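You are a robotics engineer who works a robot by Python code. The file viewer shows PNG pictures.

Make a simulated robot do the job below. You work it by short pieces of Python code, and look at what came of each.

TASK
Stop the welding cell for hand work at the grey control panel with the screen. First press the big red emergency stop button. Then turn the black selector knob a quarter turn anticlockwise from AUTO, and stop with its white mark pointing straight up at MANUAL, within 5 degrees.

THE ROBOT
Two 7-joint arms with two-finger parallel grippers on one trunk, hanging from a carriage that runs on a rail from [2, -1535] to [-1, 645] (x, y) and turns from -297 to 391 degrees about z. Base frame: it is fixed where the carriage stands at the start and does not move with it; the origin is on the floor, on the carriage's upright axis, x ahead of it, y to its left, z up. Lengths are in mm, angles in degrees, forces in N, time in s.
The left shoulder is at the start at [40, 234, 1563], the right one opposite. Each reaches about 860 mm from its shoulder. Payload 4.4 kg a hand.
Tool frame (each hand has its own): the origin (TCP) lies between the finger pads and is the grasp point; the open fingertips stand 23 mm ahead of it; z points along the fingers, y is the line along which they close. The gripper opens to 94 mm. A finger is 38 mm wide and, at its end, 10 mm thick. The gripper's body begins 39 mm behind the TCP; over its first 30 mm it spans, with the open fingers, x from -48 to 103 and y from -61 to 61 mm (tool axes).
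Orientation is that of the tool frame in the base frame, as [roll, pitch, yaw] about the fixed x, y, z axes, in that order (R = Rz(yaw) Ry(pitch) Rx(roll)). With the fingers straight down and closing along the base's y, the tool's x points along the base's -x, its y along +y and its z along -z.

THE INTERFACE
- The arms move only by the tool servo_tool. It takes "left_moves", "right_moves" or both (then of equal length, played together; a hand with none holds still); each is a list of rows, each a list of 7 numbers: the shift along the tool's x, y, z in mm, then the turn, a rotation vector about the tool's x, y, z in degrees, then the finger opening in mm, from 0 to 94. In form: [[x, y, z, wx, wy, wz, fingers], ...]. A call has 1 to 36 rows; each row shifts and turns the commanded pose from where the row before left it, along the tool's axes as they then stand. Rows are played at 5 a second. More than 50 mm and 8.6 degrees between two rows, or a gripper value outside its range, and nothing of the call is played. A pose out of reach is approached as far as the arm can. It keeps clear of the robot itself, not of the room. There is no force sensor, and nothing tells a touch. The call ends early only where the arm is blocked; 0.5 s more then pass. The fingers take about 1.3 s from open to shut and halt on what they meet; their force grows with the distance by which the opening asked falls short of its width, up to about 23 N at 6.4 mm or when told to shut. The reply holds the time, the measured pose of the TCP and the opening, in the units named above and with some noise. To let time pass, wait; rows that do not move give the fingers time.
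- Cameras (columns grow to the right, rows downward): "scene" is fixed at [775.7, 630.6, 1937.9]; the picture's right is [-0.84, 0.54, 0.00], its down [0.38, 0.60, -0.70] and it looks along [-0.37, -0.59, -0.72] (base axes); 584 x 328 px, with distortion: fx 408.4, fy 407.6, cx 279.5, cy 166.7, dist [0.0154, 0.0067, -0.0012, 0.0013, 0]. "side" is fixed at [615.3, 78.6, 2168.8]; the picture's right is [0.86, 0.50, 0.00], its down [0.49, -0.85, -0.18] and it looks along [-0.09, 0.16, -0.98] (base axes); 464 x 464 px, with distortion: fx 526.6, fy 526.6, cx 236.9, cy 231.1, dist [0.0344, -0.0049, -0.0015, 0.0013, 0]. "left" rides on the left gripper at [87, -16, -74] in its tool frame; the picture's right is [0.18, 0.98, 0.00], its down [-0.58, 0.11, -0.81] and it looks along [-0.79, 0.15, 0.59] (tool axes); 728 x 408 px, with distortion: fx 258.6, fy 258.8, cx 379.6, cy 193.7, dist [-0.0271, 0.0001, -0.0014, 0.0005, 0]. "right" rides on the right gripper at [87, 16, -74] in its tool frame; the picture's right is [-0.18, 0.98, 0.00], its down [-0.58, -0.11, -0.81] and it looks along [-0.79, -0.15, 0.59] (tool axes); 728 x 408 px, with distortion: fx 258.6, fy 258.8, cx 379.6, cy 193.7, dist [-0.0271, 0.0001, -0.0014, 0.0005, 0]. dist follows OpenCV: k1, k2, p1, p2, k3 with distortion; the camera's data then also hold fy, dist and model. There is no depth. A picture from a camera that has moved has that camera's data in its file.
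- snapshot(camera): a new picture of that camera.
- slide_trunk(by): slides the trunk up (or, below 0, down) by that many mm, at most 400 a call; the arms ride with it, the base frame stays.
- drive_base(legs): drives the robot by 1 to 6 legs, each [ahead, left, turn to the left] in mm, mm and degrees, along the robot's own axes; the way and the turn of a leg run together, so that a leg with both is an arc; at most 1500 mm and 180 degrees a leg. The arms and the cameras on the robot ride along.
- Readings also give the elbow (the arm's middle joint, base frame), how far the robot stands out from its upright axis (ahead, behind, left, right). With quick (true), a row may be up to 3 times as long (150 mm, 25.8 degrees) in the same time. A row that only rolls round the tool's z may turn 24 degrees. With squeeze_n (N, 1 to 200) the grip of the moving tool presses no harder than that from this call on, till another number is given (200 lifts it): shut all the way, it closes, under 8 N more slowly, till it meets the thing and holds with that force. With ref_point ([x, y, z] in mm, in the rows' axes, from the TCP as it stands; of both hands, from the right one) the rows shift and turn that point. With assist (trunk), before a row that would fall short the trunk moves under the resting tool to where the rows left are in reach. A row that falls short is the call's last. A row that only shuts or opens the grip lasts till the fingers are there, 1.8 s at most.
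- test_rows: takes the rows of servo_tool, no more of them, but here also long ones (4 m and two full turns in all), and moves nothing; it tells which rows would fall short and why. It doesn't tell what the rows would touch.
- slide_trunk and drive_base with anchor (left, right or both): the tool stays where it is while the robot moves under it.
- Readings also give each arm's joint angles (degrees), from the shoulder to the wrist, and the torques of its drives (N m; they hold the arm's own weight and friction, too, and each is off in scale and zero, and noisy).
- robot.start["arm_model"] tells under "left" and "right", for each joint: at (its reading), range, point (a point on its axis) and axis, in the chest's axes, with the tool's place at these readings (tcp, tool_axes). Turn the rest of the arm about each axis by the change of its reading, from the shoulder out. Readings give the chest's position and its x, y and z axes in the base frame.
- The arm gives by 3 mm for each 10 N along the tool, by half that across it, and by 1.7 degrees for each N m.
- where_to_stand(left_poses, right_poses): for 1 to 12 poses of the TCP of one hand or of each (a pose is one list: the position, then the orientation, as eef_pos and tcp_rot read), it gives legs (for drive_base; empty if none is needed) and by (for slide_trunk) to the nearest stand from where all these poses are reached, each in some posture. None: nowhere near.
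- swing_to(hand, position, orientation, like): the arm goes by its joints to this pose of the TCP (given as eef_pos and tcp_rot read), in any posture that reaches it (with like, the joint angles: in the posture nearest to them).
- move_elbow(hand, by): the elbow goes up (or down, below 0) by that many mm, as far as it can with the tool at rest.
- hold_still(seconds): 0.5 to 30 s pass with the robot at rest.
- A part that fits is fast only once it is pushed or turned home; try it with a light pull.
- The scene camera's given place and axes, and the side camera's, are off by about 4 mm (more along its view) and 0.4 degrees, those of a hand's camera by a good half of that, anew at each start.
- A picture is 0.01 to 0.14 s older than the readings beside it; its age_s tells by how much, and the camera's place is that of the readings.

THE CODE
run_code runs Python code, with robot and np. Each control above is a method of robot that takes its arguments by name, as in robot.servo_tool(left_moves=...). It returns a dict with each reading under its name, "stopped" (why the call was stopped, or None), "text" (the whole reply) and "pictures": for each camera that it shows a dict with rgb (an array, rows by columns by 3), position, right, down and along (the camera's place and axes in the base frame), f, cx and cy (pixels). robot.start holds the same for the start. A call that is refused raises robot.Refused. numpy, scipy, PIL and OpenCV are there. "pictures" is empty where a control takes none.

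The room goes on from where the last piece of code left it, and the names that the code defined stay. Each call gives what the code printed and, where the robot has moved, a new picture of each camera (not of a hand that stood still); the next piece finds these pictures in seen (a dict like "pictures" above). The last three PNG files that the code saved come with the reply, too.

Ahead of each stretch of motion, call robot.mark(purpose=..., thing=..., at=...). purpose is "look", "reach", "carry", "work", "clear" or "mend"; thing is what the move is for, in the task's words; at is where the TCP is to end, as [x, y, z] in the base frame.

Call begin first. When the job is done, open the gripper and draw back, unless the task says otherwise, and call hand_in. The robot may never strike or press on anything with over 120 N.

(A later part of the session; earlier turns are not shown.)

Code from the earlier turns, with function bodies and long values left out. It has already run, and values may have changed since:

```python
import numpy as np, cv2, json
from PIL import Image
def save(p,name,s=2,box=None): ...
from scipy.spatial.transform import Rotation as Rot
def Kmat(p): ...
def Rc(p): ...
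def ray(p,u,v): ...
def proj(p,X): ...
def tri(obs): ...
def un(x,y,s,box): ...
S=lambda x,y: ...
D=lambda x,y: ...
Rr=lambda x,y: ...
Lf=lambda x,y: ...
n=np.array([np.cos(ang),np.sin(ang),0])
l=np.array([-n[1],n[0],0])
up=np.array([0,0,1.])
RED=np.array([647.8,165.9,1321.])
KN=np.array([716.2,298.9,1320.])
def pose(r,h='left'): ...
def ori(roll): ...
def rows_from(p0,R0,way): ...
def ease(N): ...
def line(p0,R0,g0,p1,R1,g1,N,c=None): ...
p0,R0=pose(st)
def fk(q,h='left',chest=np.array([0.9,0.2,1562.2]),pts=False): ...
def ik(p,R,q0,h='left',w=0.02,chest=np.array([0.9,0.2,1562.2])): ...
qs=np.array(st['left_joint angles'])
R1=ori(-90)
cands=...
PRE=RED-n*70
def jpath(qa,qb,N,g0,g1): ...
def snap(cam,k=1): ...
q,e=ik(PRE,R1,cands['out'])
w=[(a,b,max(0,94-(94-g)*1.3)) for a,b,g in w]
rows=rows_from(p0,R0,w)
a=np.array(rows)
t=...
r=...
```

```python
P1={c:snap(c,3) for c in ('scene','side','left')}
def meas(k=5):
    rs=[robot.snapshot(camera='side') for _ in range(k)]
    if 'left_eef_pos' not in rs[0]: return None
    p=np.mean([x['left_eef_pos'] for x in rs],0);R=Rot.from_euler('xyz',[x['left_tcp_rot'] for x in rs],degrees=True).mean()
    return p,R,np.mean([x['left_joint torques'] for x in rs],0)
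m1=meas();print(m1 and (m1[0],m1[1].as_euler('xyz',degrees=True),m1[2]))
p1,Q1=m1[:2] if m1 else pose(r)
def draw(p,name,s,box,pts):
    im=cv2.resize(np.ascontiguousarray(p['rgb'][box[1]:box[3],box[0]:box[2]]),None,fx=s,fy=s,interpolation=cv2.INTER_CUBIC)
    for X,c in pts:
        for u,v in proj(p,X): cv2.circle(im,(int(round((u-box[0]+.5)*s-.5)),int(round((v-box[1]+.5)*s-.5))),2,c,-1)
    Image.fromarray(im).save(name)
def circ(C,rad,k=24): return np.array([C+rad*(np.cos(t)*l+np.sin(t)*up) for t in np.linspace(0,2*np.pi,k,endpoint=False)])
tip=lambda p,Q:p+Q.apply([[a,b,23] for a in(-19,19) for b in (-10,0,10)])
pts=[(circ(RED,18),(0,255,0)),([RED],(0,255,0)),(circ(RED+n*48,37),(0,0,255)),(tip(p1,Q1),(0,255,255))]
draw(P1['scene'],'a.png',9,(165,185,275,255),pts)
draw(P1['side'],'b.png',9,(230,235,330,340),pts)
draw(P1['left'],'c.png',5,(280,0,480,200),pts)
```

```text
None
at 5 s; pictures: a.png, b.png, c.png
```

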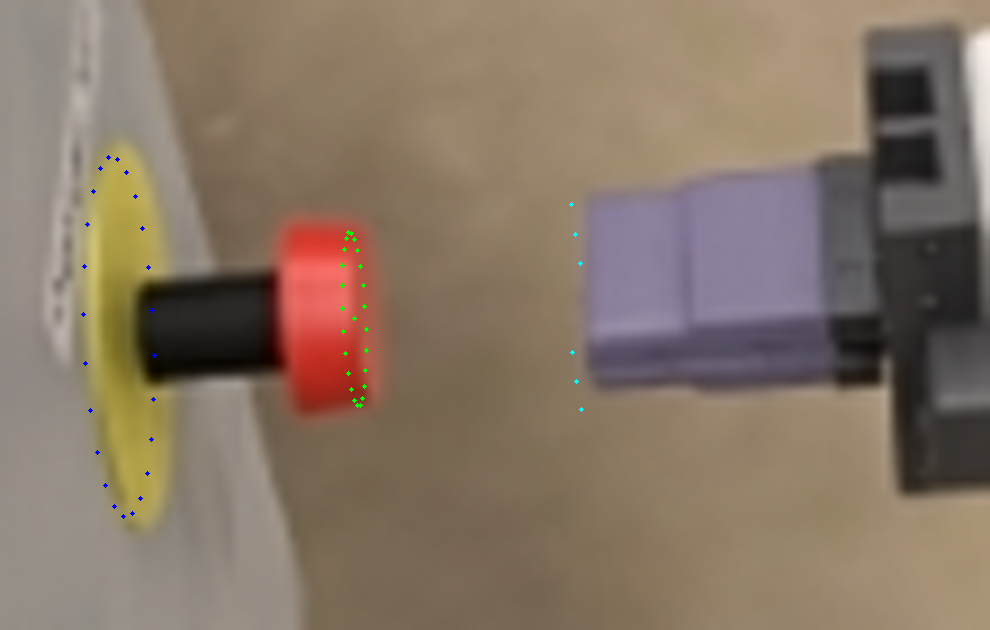

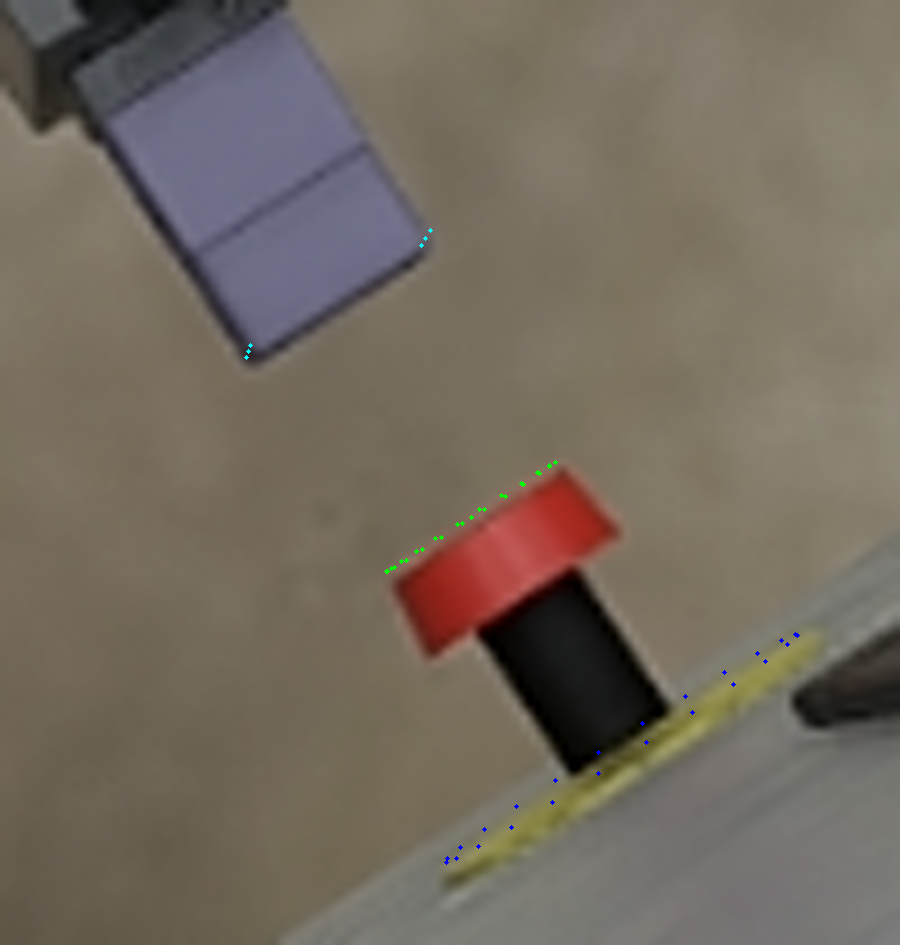

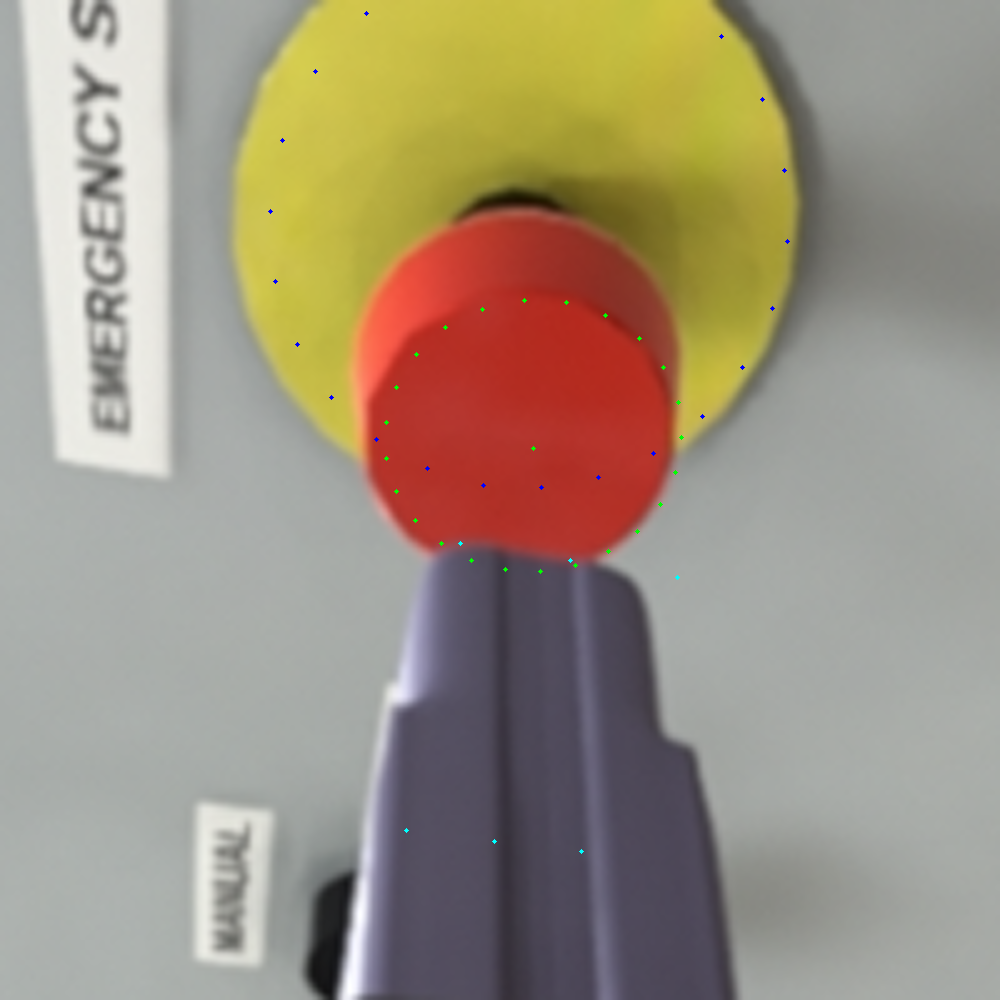

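```python
tq0=np.array(r['left_joint torques'])
cmdp,cmdR=PRE.copy(),R1
robot.mark(purpose='work',thing='red emergency stop button',at=(PRE+n*60).round(1).tolist())
r=robot.servo_tool(left_moves=[[0,0,d,0,0,0,0] for d in (9,15,13,8,6,5,4)])
cmdp=cmdp+n*60
print(r['text']);print((pose(r)[0]-p1)@n)
P2={c:snap(c,3) for c in ('scene','side','left')}
p2,Q2=pose(r)
pts=[(circ(RED,18),(0,255,0)),([RED],(0,255,0)),(circ(RED+n*48,37),(0,0,255)),(tip(p2,Q2),(0,255,255))]
draw(P2['scene'],'a.png',9,(165,185,275,255),pts)
draw(P2['side'],'b.png',9,(230,235,330,340),pts)
```

```text
time_s: 6.8
left_eef_pos: [634.4, 175.7, 1323.1]
left_tcp_rot: [-90.0, -0.1, -117.1]
left_grip_width: 0.0
left_joint angles: [19.3, 16.6, -15.3, 97.2, 46.0, -22.9, 67.7]
left_joint torques: [10.01, 2.87, 4.27, 11.85, 0.06, 0.71, -0.17]
left_elbow: [185.1, 333.7, 1231.9]
right_eef_pos: [445.5, -49.9, 1536.1]
right_tcp_rot: [179.9, 0.0, -179.9]
right_grip_width: 93.8
right_joint angles: [91.5, 22.7, -69.4, 107.6, -82.0, 109.7, -93.5]
right_joint torques: [17.41, 0.13, 8.04, 0.48, 0.1, 0.09, 0.01]
right_elbow: [397.3, -352.1, 1584.6]
left joints allow a turn about the tool's z of: [360.0, -100.0]
trunk travel left (down, up): [-701.0, 69.0]
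robot x, y, heading: [0.2, 2.5, 0.2]
stands out: [664.0, 94.0, 404.0, 423.0]
chest position: [-0.1, 0.4, 1564.2]
chest axes: [[1.0, -0.0001, -0.0001], [0.0001, 1.0, 0.0001], [0.0001, -0.0001, 1.0]]
stopped in row 7 (left hand): the arm was blocked; the commanded pose is now the measured one
52.58340304534964
at 7 s; pictures: scene, left, side, a.png, b.png
```

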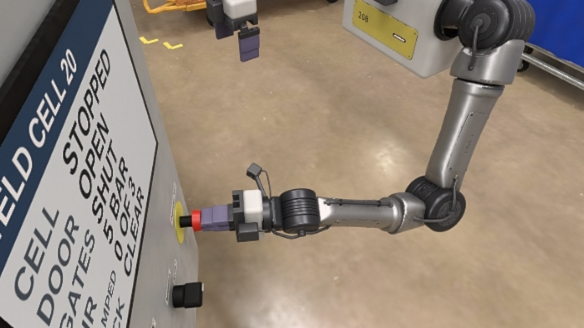

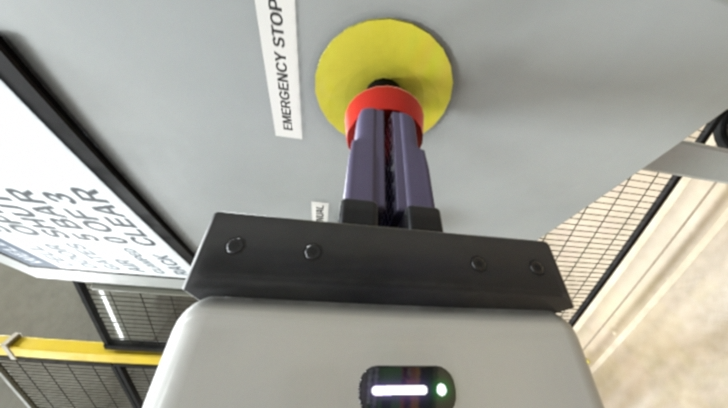

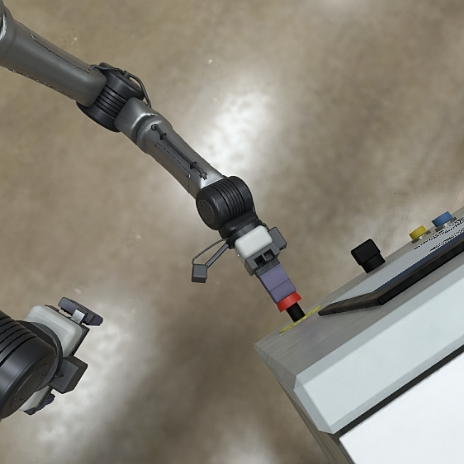

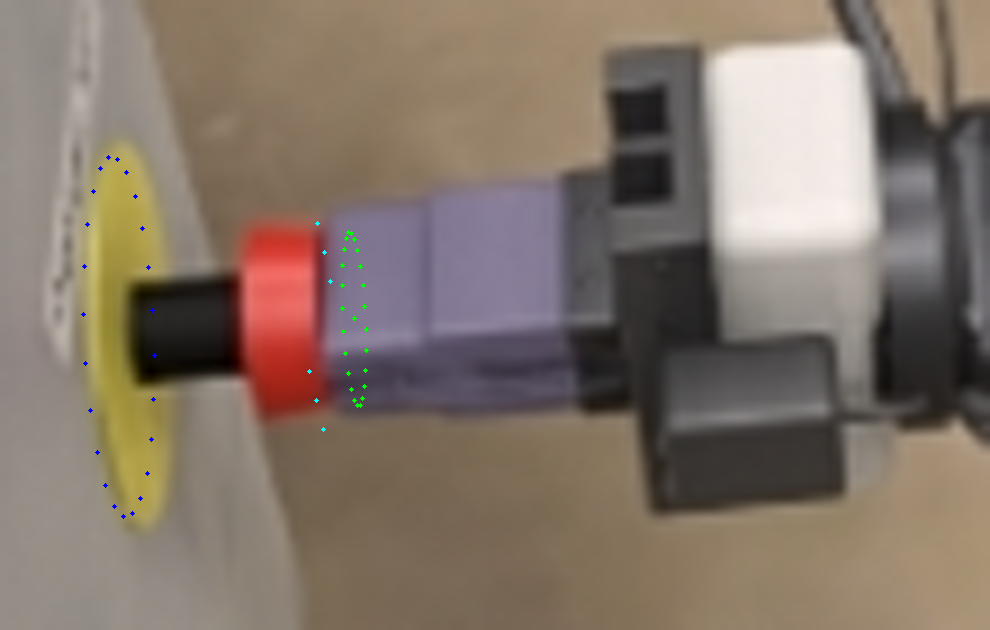

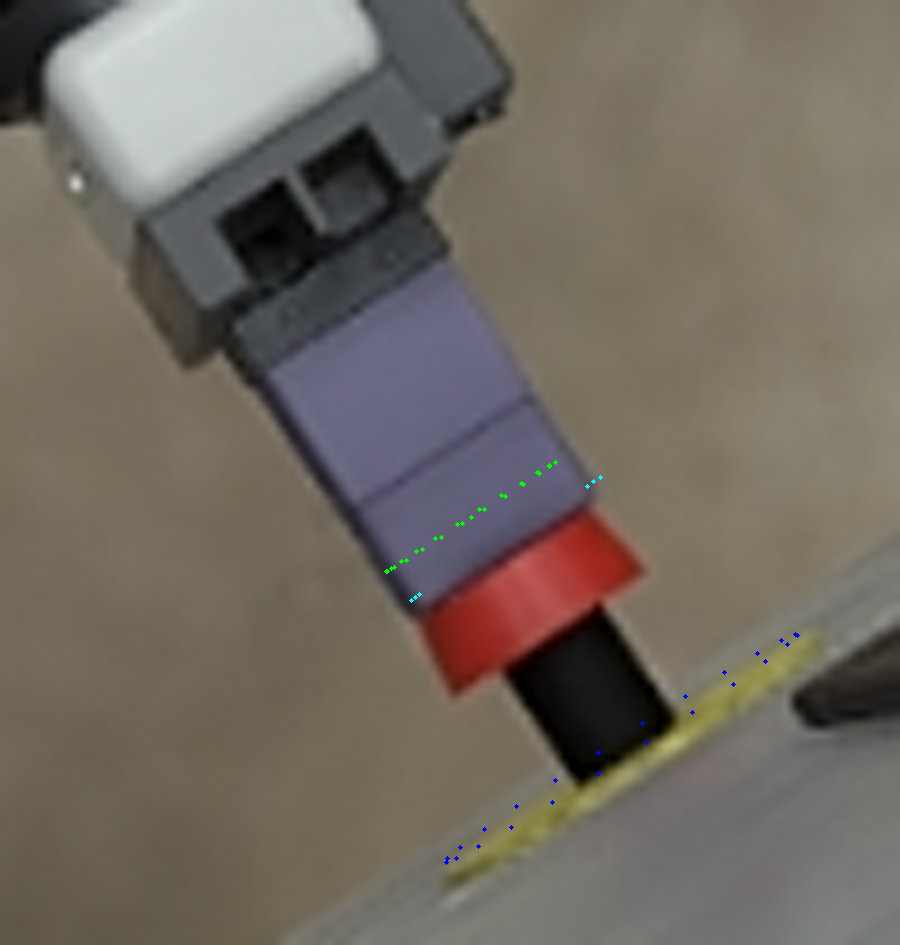

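```python
KN=np.array([716.2,298.5,1322.])
PK=KN-n*55
w=line(p2,Q2,0,PK,R1,42,10,c=RED-n*72+l*5)
rows=rows_from(p2,Q2,w);print(np.array(rows))
t=robot.test_rows(left_moves=rows+[[0,0,27,0,0,0,42]]*2+[[0,0,0,0,0,-10,0]]*14)['text'];print(t)
robot.mark(purpose='reach',thing='black selector knob',at=PK.round(1).tolist())
r=robot.servo_tool(left_moves=rows);print(r['text']);print(PK)
P3={c:snap(c,4) for c in ('scene','side','left')}
p3,Q3=pose(r)
def rect(C,a,b): return np.array([C+l*x+up*y for x in (-a,0,a) for y in (-b,b)])
tipo=lambda p,Q,g:p+Q.apply([[a,b,23] for a in(-19,19) for b in (-g/2,g/2)])
pts=[(rect(KN,19,6),(0,255,0)),([KN],(0,255,0)),(circ(KN+n*46,17),(0,0,255)),(tipo(p3,Q3,42),(0,255,255))]
draw(P3['scene'],'a.png',9,(160,255,270,328),pts)
draw(P3['side'],'b.png',9,(310,185,410,290),pts)
draw(P3['left'],'c.png',5,(280,0,480,200),pts)
```

```text
[[ -0.6   0.2  -5.1  -0.    0.    0.    2. ]
 [ -3.1   0.3  -9.3  -0.    0.    0.    6. ]
 [ -7.4   0.3  -9.7  -0.    0.    0.   11. ]
 [-11.4   0.2  -7.7  -0.    0.    0.   16. ]
 [-15.5   0.2  -5.6  -0.    0.    0.   21. ]
 [-19.5   0.1  -3.5  -0.    0.    0.   26. ]
 [-23.5  -0.   -1.5  -0.    0.    0.   31. ]
 [-27.5  -0.1   0.6  -0.    0.    0.   36. ]
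 [-24.9  -0.1   1.9  -0.    0.    0.   40. ]
 [-13.4  -0.1   1.5  -0.    0.    0.   42. ]]
every row is in reach
time_s: 9.7
left_eef_pos: [667.3, 322.3, 1320.2]
left_tcp_rot: [-90.0, -0.2, -117.5]
left_grip_width: 41.9
left_joint angles: [25.6, 35.6, -19.5, 83.4, 102.7, -17.7, 28.9]
left_joint torques: [11.09, 8.51, 6.8, 10.47, 0.07, 0.45, -0.14]
left_elbow: [199.7, 443.5, 1295.9]
right_eef_pos: [445.6, -49.9, 1536.2]
right_tcp_rot: [179.9, 0.0, -179.9]
right_grip_width: 93.8
right_joint angles: [91.4, 22.7, -69.4, 107.6, -82.0, 109.6, -93.5]
right_joint torques: [17.59, -0.08, 8.24, 0.29, 0.09, 0.05, 0.06]
right_elbow: [397.3, -352.1, 1584.6]
left joints allow a turn about the tool's z of: [200.0, -190.0]
trunk travel left (down, up): [-701.0, 69.0]
robot x, y, heading: [0.2, 2.5, 0.2]
stands out: [697.0, 94.0, 521.0, 423.0]
chest position: [0.0, 0.4, 1564.4]
chest axes: [[1.0, 0.0, 0.0], [0.0, 1.0, 0.0], [0.0, 0.0, 1.0]]
[ 667.3  323.7 1322. ]
at 10 s; pictures: scene, left, side, a.png, b.png, c.png
```

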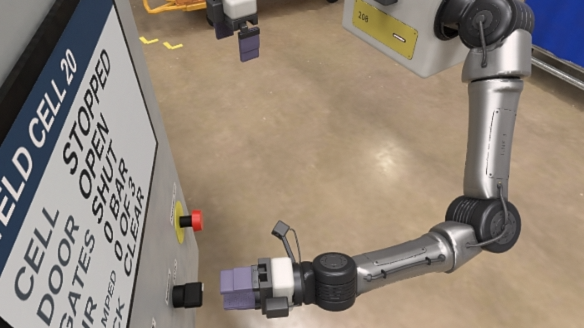

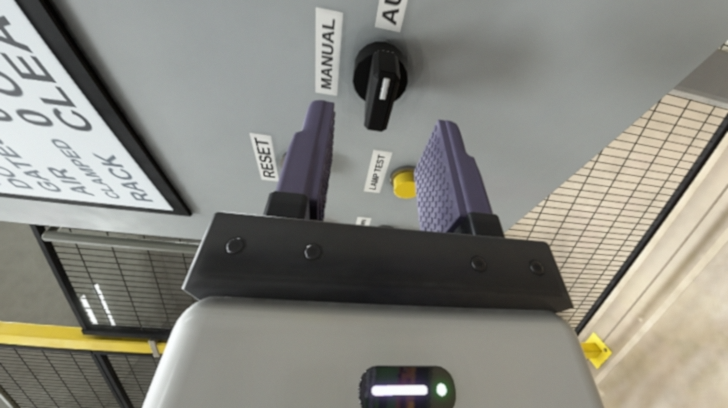

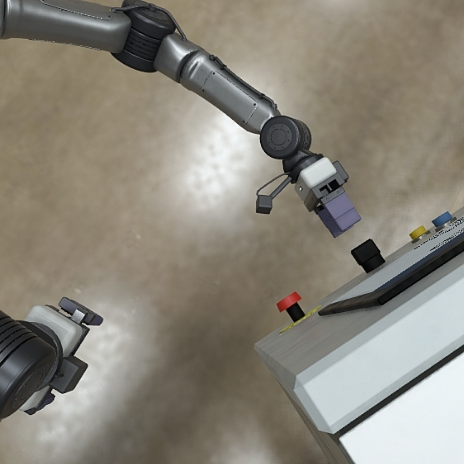

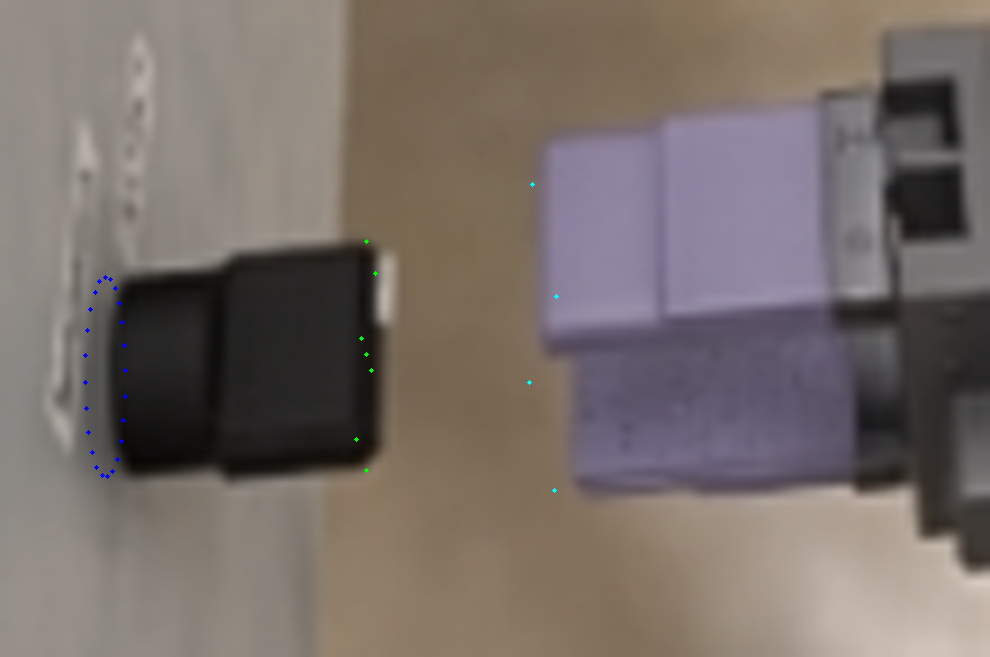

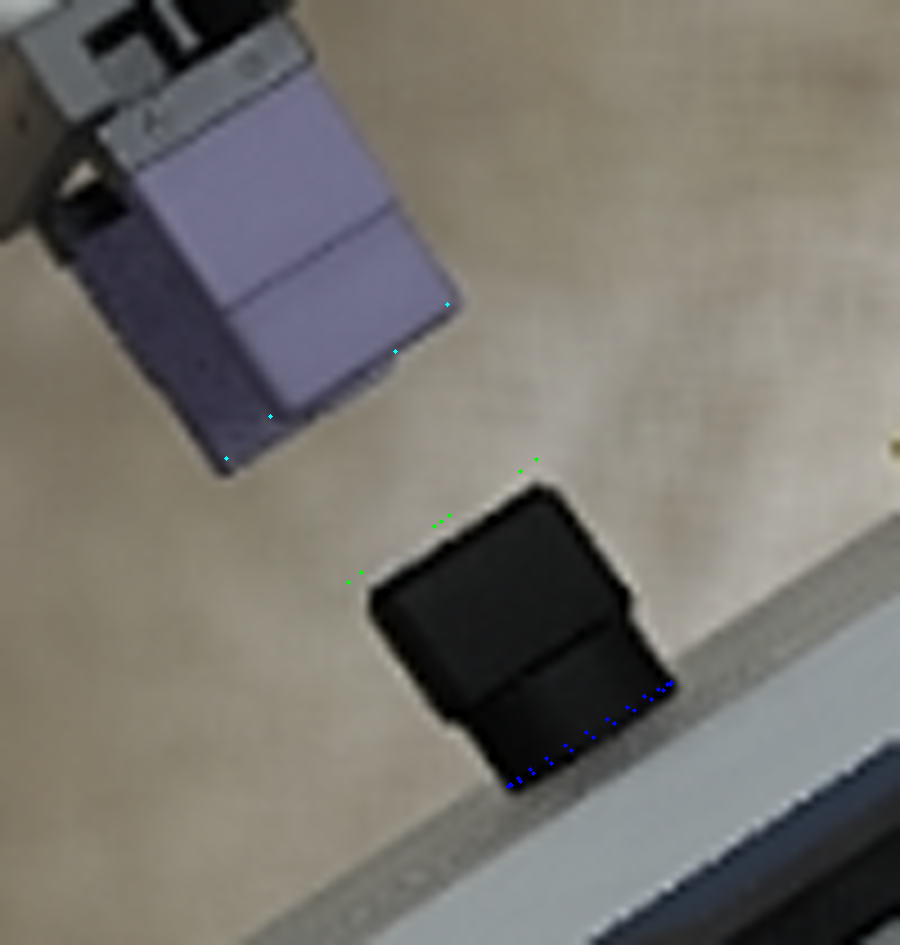

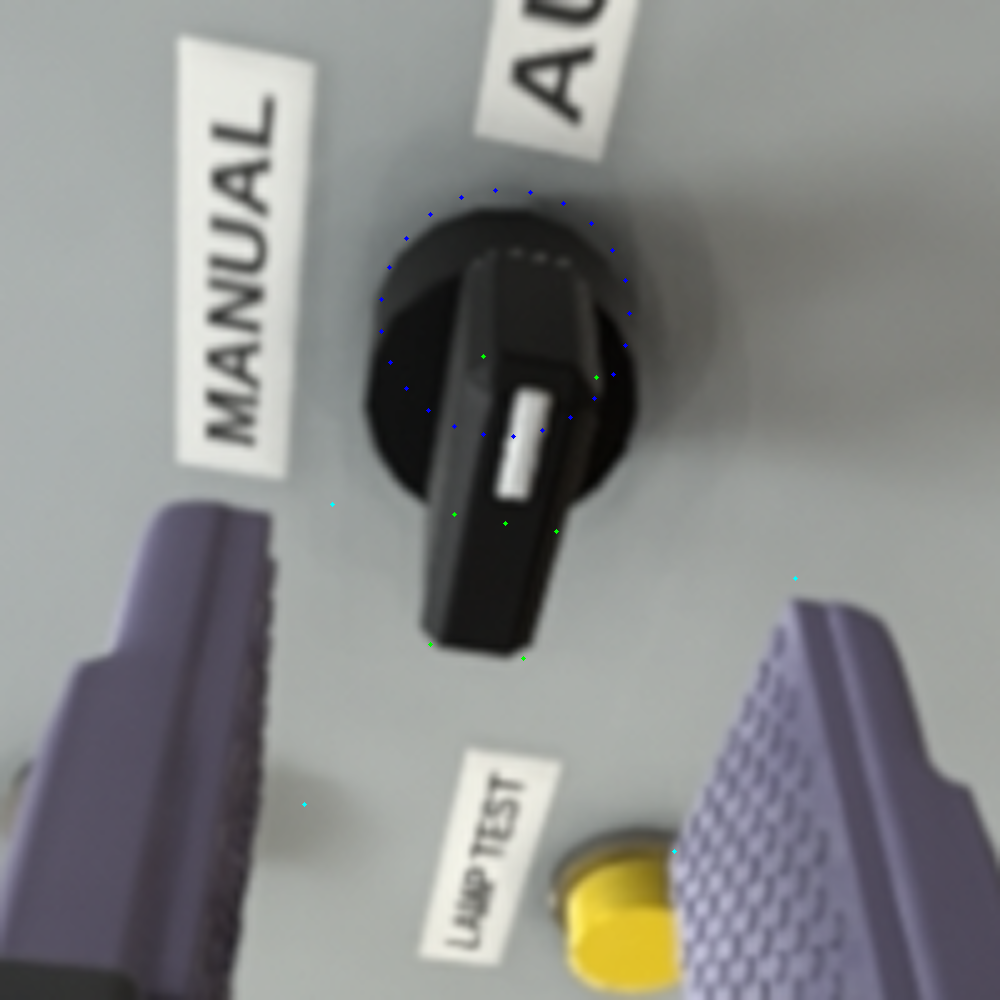

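```python
def onplane(p,u,v,C):
    o,d=ray(p,u,v);return o+d*((C-o)@n)/(d@n)
def rectify(p,C,half=45,res=10):
    # frontal view of the plane through C: right = -l, up = z
    g=(np.arange(2*half*res)-half*res+.5)/res
    X=C[None,None]+(-l)[None,None]*g[None,:,None]+(-up)[None,None]*g[:,None,None]
    uv=proj(p,X.reshape(-1,3)).reshape(len(g),len(g),2).astype(np.float32)
    return cv2.remap(p['rgb'],uv[...,0],uv[...,1],cv2.INTER_CUBIC)
def gam(im,g=.55): return (255*(im/255.)**g).astype(np.uint8)
def grid(im,res=10):
    im=im.copy();h=im.shape[0]
    for k in range(h//2%100,h,100):
        c=(255,0,0) if k==h//2 else (0,160,255)
        cv2.line(im,(k,0),(k,h),c,1);cv2.line(im,(0,k),(h,k),c,1)
    return im
Image.fromarray(grid(gam(rectify(P3['left'],KN+n*2)))).save('a.png')
Image.fromarray(grid(gam(rectify(P3['left'],p3+n*23)))).save('b.png')
Image.fromarray(grid(rectify(P3['left'],KN+n*49,half=90,res=5))).save('c.png')
print(p3-KN,(p3-KN)@n,(p3-KN)@l)
print(P3['left']['position'],p3+Q3.apply([87,-16,-74]))
```

```text
[-48.9  23.8  -1.8] -54.369242073553785 -1.27887307709525
[ 560.9  280.2 1339.3] [ 561.5  279.3 1336.5]
at 10 s; pictures: a.png, b.png, c.png
```

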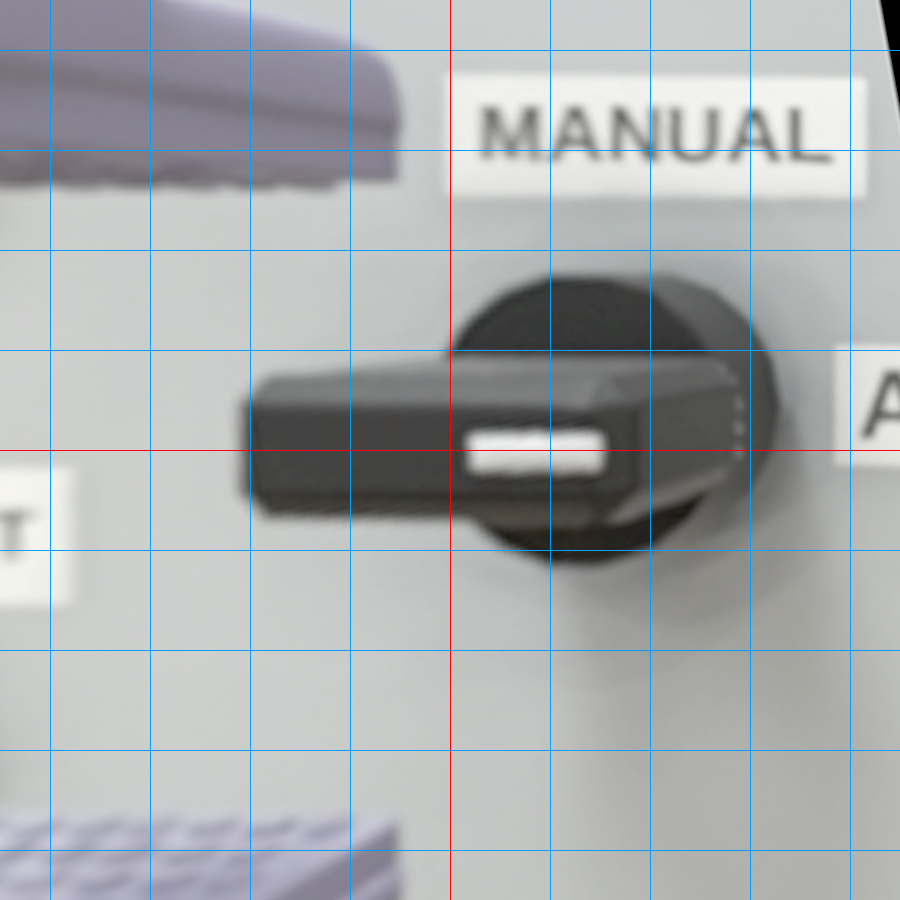

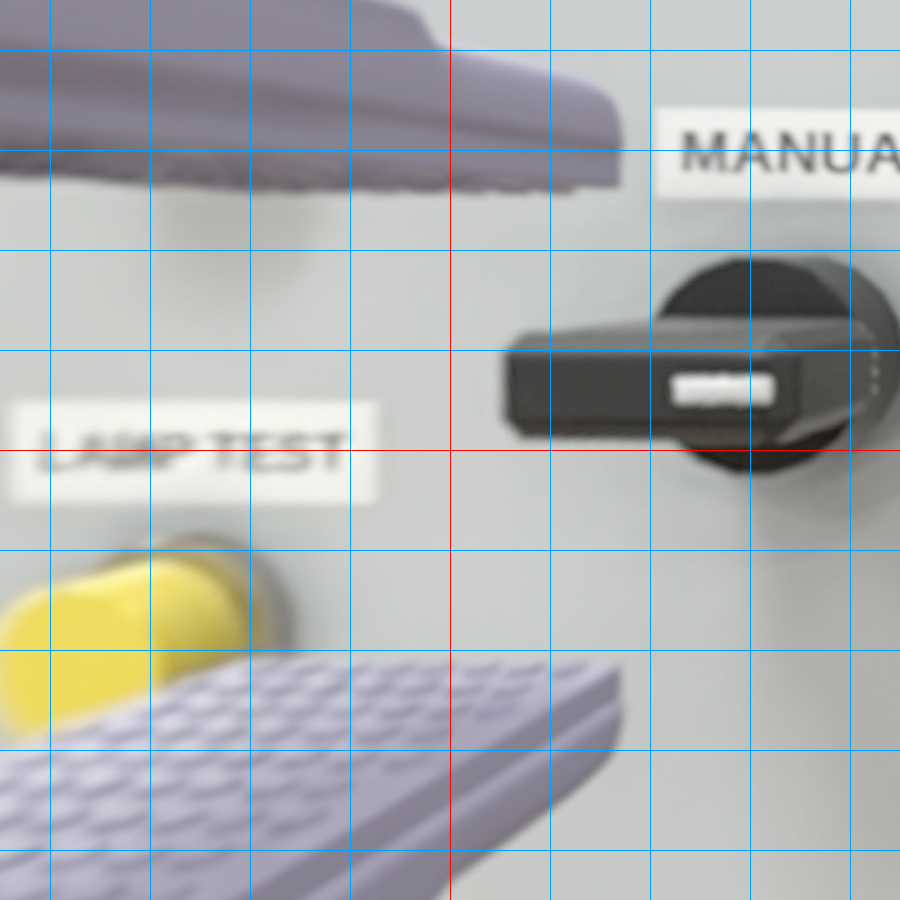

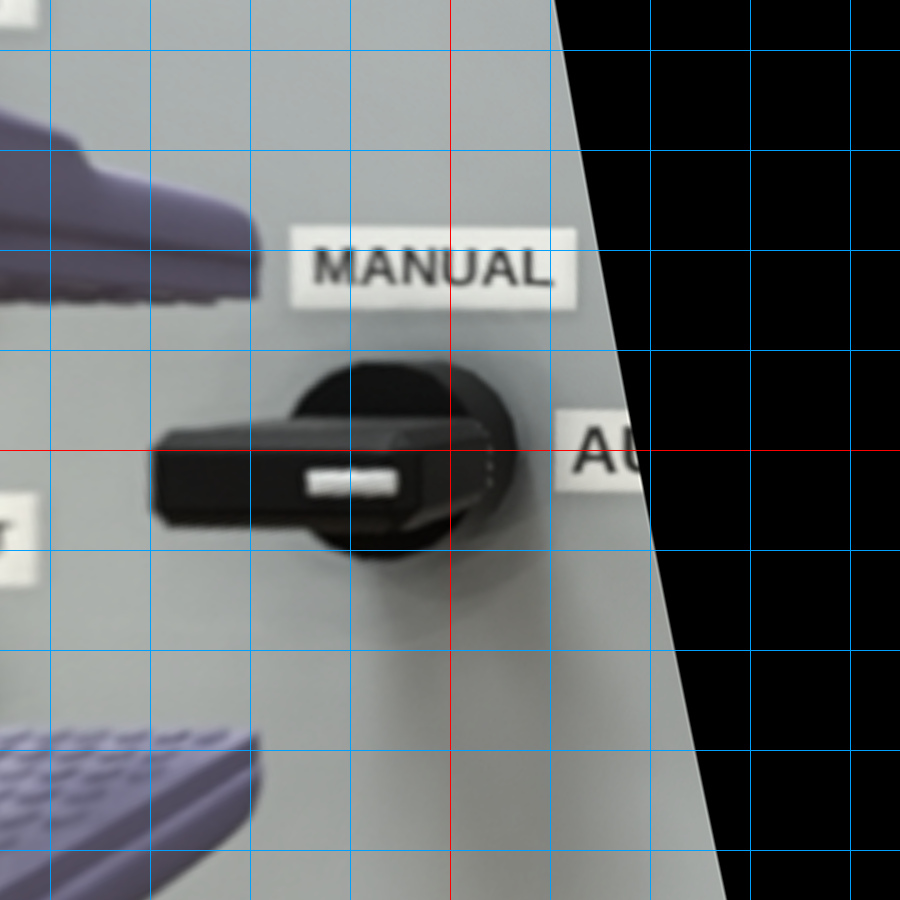

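```python
d=np.array([-1.5,1.0,55.])
fr=np.array([8,14,14,11,6,2])/55.
rows=[[*map(float,d*f),0,0,0,g] for f,g in zip(fr,(39,35,31,27,25,22))]+[[0,0,0,0,0,0,0]]
G=PK+R1.apply(d)
robot.mark(purpose='reach',thing='black selector knob',at=G.round(1).tolist())
r=robot.servo_tool(left_moves=rows);print(r['text']);print(G)
P4={c:snap(c,4) for c in ('scene','side','left')}
p4,Q4=pose(r)
print(P4['left']['position']-Q4.apply([87,-16,-74]))
draw(P4['scene'],'a.png',9,(160,255,270,328),[])
draw(P4['side'],'b.png',9,(310,185,410,290),[])
Image.fromarray(grid(gam(rectify(P4['left'],KN+n*2)))).save('c.png')
```

```text
time_s: 12.6
left_eef_pos: [717.3, 297.8, 1320.7]
left_tcp_rot: [-90.0, -0.3, -117.1]
left_grip_width: 15.2
left_joint angles: [33.3, 28.3, -20.2, 72.4, 102.3, -20.2, 23.8]
left_joint torques: [13.76, 6.38, 6.43, 12.39, 0.18, 0.65, -0.07]
left_elbow: [246.4, 402.2, 1300.9]
right_eef_pos: [445.5, -50.0, 1536.2]
right_tcp_rot: [179.9, 0.0, -179.9]
right_grip_width: 93.8
right_joint angles: [91.4, 22.7, -69.4, 107.6, -82.0, 109.6, -93.5]
right_joint torques: [17.82, -0.16, 8.38, 0.31, 0.1, 0.07, 0.01]
right_elbow: [397.3, -352.1, 1584.6]
left joints allow a turn about the tool's z of: [190.0, -190.0]
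trunk travel left (down, up): [-701.0, 69.0]
robot x, y, heading: [0.2, 2.5, 0.2]
stands out: [746.0, 94.0, 478.0, 423.0]
chest position: [-0.1, 0.3, 1564.4]
chest axes: [[1.0, 0.0, -0.0001], [0.0, 1.0, -0.0001], [0.0001, 0.0001, 1.0]]
[ 716.9  299.8 1321. ]
[ 716.8  297.4 1320.5]
at 13 s; pictures: scene, left, side, a.png, b.png, c.png
```

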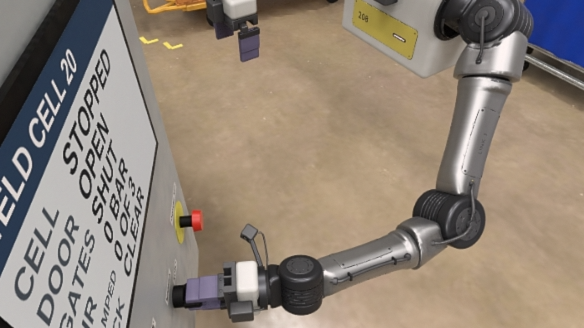

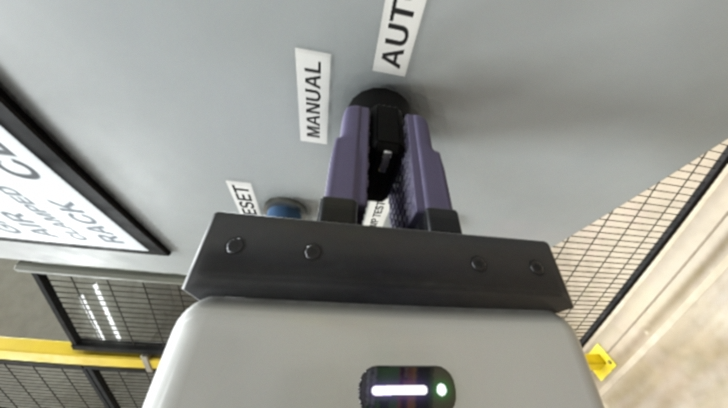

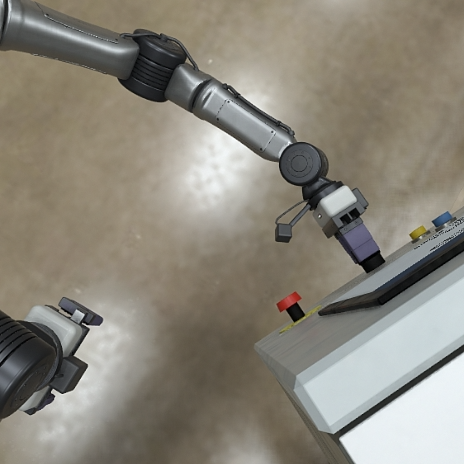

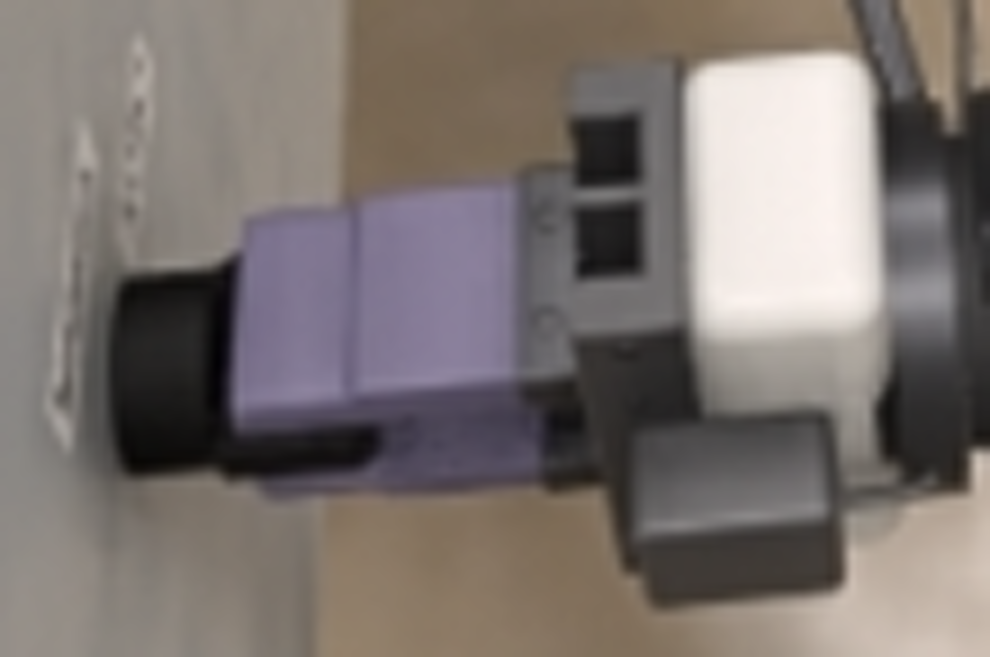

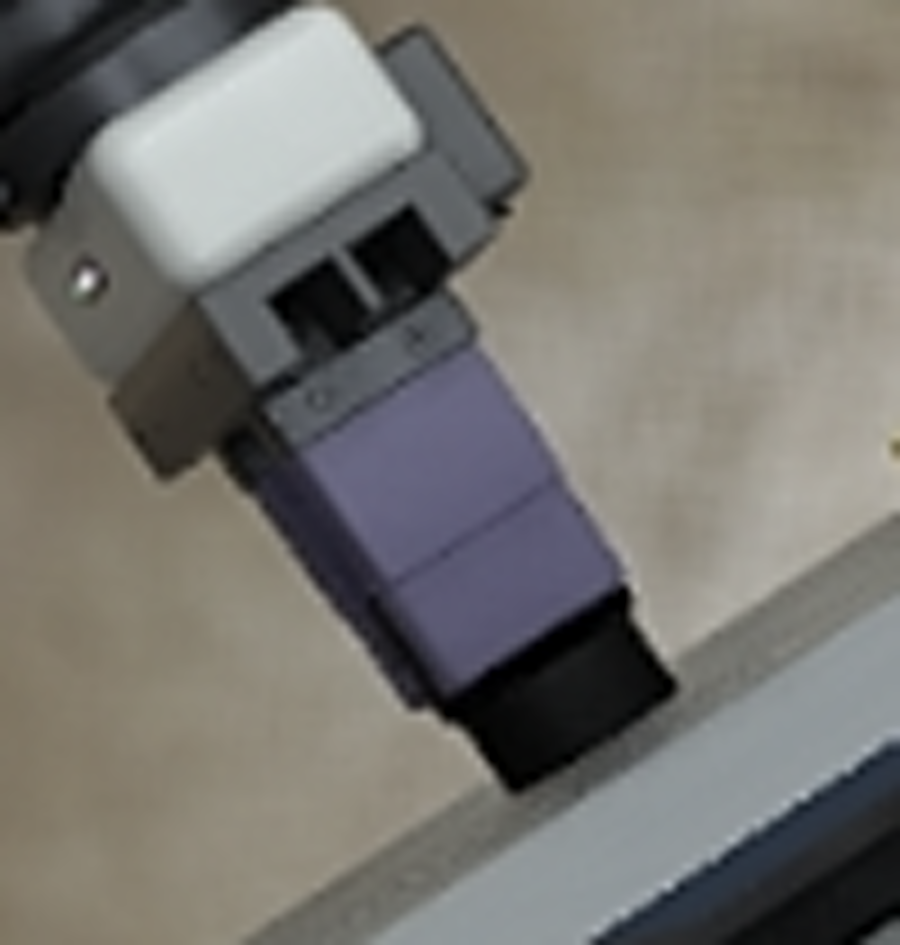

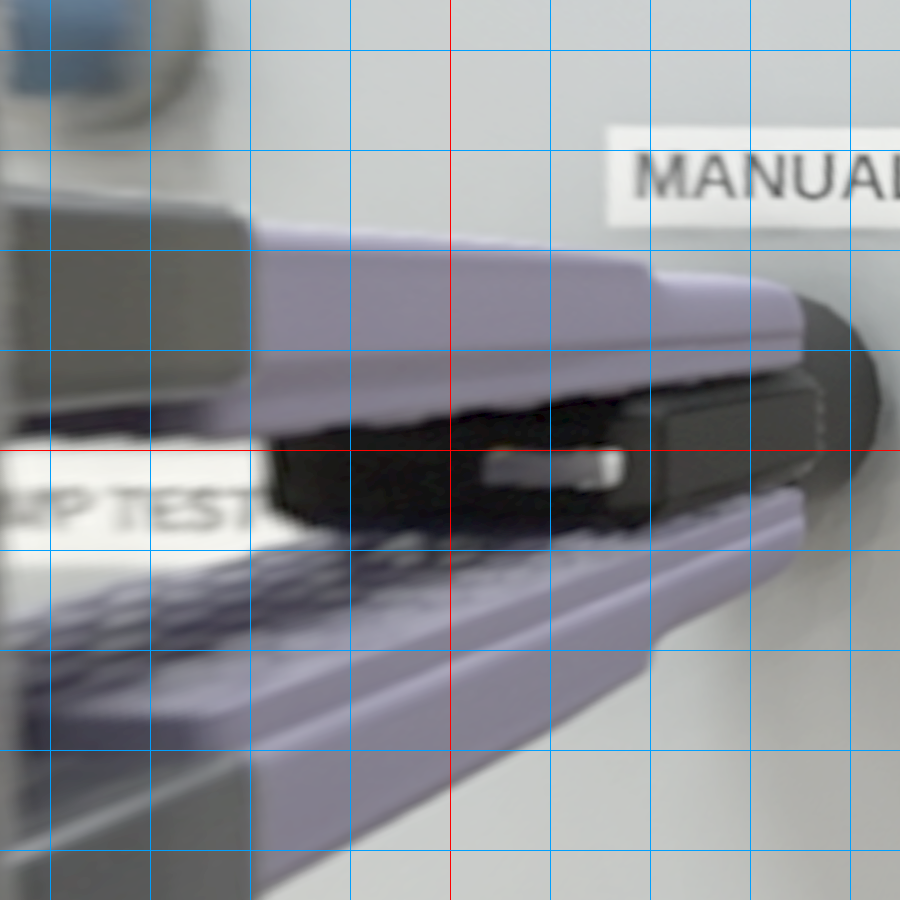

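```python
s=np.diff(np.r_[0,ease(13)])*90
rows=[[0,0,0,0,0,-float(a),0] for a in s]
print(s,robot.test_rows(left_moves=rows)['text'])
robot.mark(purpose='work',thing='black selector knob',at=G.round(1).tolist())
r=robot.servo_tool(left_moves=rows);print(r['text'])
P5={c:snap(c,4) for c in ('scene','side','left')}
p5,Q5=pose(r);print(Q5.as_matrix().round(3)*100)
draw(P5['scene'],'a.png',9,(160,255,270,328),[])
Image.fromarray(grid(gam(rectify(P5['left'],KN+n*2)))).save('c.png')
```

```text
[3.2 6.3 7.9 7.9 7.9 7.9 7.9 7.9 7.9 7.9 7.9 6.3 3.2] every row is in reach
time_s: 15.7
left_eef_pos: [717.9, 300.6, 1321.7]
left_tcp_rot: [6.1, -89.9, 147.1]
left_grip_width: 15.2
left_joint angles: [37.7, 35.6, -34.7, 72.6, 126.7, -11.6, 100.2]
left_joint torques: [12.92, 6.19, 8.25, 10.7, 0.26, -0.13, -0.18]
left_elbow: [255.2, 437.1, 1327.5]
right_eef_pos: [445.8, -49.9, 1536.3]
right_tcp_rot: [179.9, 0.0, -179.9]
right_grip_width: 93.8
right_joint angles: [91.5, 22.7, -69.4, 107.6, -81.9, 109.7, -93.5]
right_joint torques: [17.56, -0.14, 8.34, 0.52, 0.04, 0.11, 0.01]
right_elbow: [397.3, -352.1, 1584.6]
left joints allow a turn about the tool's z of: [280.0, -100.0]
trunk travel left (down, up): [-701.0, 69.0]
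robot x, y, heading: [0.2, 2.5, 0.2]
stands out: [746.0, 94.0, 519.0, 423.0]
chest position: [0.2, 0.4, 1563.8]
chest axes: [[1.0, 0.0, 0.0003], [0.0, 1.0, 0.0], [-0.0003, 0.0, 1.0]]
[[ -0.1 -45.1  89.3]
 [  0.1 -89.3 -45.1]
 [100.    0.    0.2]]
at 16 s; pictures: scene, left, side, a.png, c.png
```

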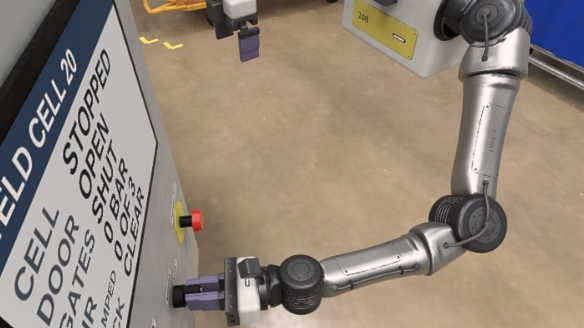

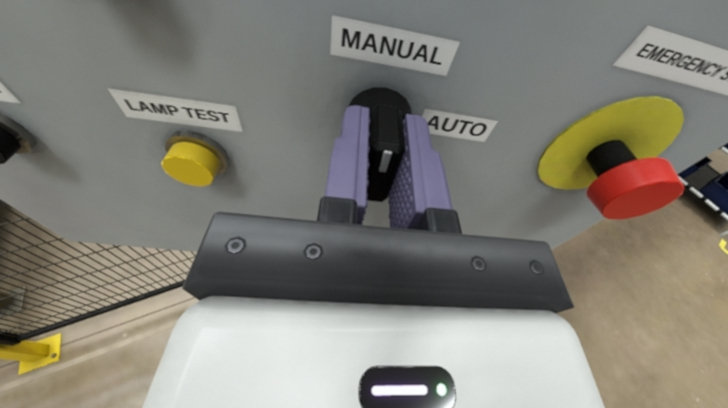

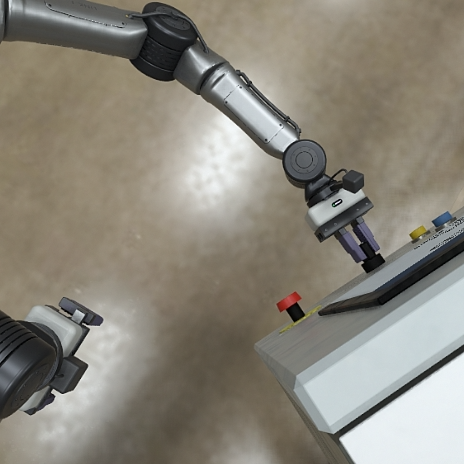

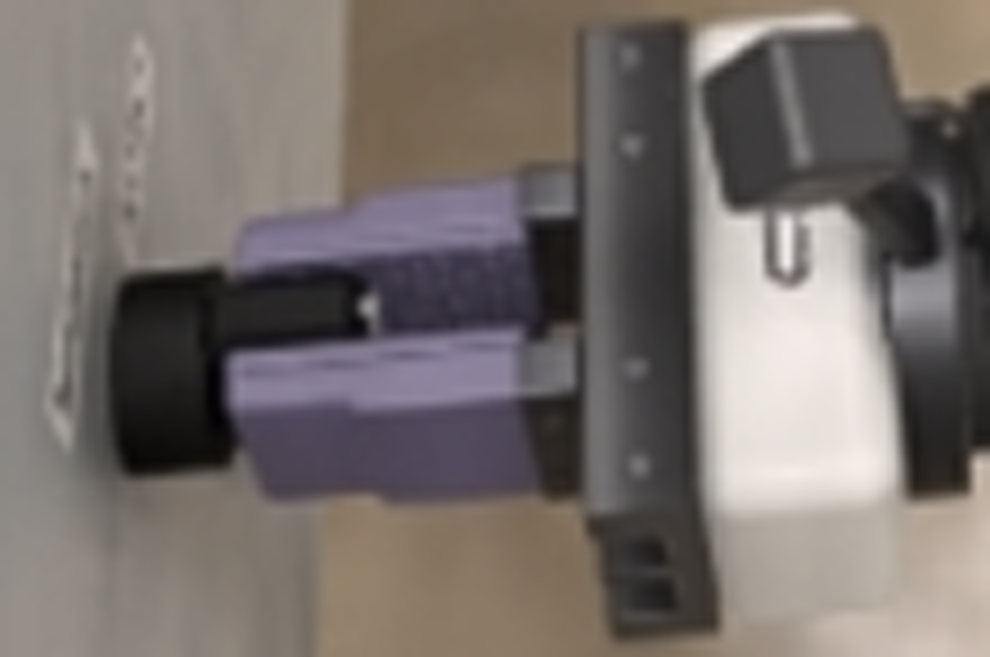

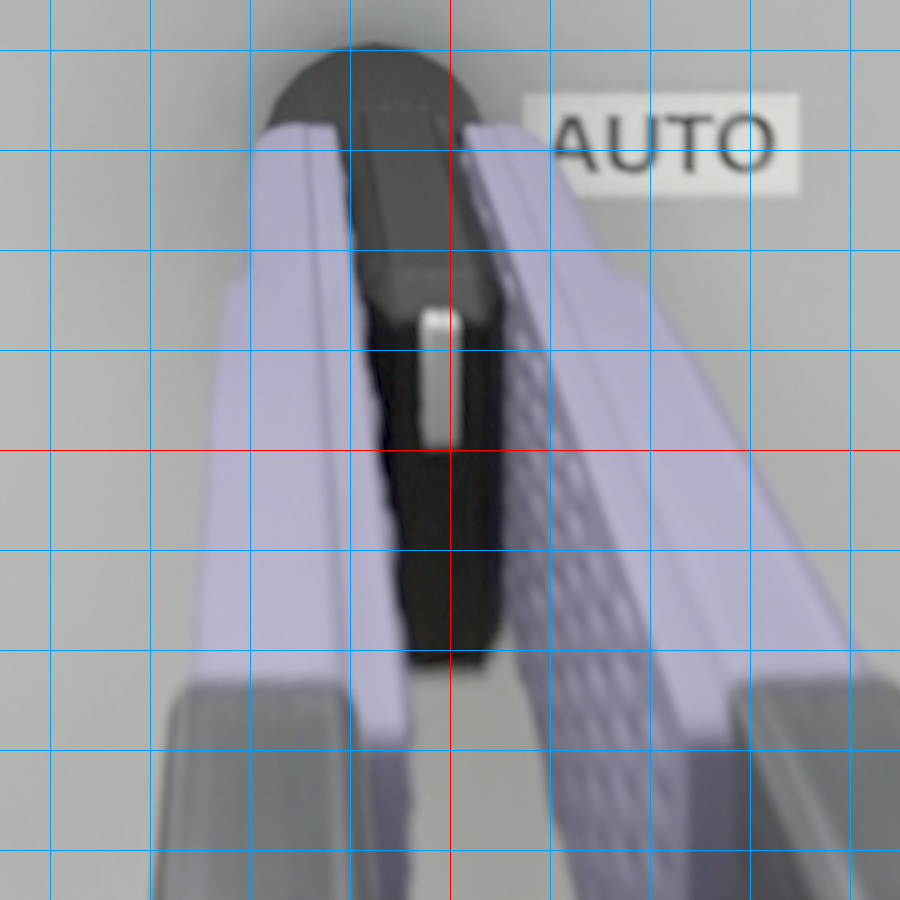

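```python
robot.mark(purpose='clear',thing='black selector knob',at=(G-n*125).round(1).tolist())
rows=[[0,0,0,0,0,0,34]]+[[0,0,-float(a),0,0,0,g] for a,g in zip((6,14,22,26,26,20,11),(44,56,68,80,90,94,94))]
r=robot.servo_tool(left_moves=rows);print(r['text'])
P6={c:snap(c,4) for c in ('scene','side','left')}
im=rectify(P6['left'],KN+n*2,half=60,res=8)
Image.fromarray(gam(im)).save('c.png')
save(P6['scene'],'a.png',3,(0,0,300,328))
draw(P6['side'],'b.png',9,(230,235,330,340),[(circ(RED,18),(0,255,0))])
g=im.astype(float).mean(2)[480-170:480+40,480-50:480+50]
m=g>(g.max()+np.median(g))/2
ys,xs=np.nonzero(m);ev,evec=np.linalg.eigh(np.cov(xs,ys));v=evec[:,1]*np.sign(evec[1,1])
print('mark angle from vertical',np.degrees(np.arctan2(v[0],v[1])),len(xs),np.sqrt(ev)/8)
```

```text
time_s: 18.7
left_eef_pos: [606.1, 354.6, 1319.7]
left_tcp_rot: [146.2, -89.7, 6.6]
left_grip_width: 94.1
left_joint angles: [17.9, 49.2, -24.0, 93.9, 129.6, -8.8, 102.2]
left_joint torques: [8.56, 10.84, 8.97, 8.37, -0.04, 0.17, -0.24]
left_elbow: [145.3, 509.6, 1332.8]
right_eef_pos: [445.6, -49.9, 1536.2]
right_tcp_rot: [179.9, 0.0, -179.9]
right_grip_width: 93.8
right_joint angles: [91.5, 22.7, -69.4, 107.6, -81.9, 109.7, -93.5]
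right_joint torques: [17.92, -0.26, 8.24, 0.59, 0.1, 0.08, 0.0]
right_elbow: [397.3, -352.1, 1584.6]
left joints allow a turn about the tool's z of: [290.0, -100.0]
trunk travel left (down, up): [-701.0, 69.0]
robot x, y, heading: [0.2, 2.5, 0.2]
stands out: [653.0, 94.0, 590.0, 423.0]
chest position: [0.0, 0.4, 1563.8]
chest axes: [[1.0, 0.0, 0.0], [0.0, 1.0, -0.0001], [0.0, 0.0001, 1.0]]
mark angle from vertical -0.7993490022629014 2534 [0.9 3.6]
at 19 s; pictures: scene, left, side, c.png, a.png, b.png
```

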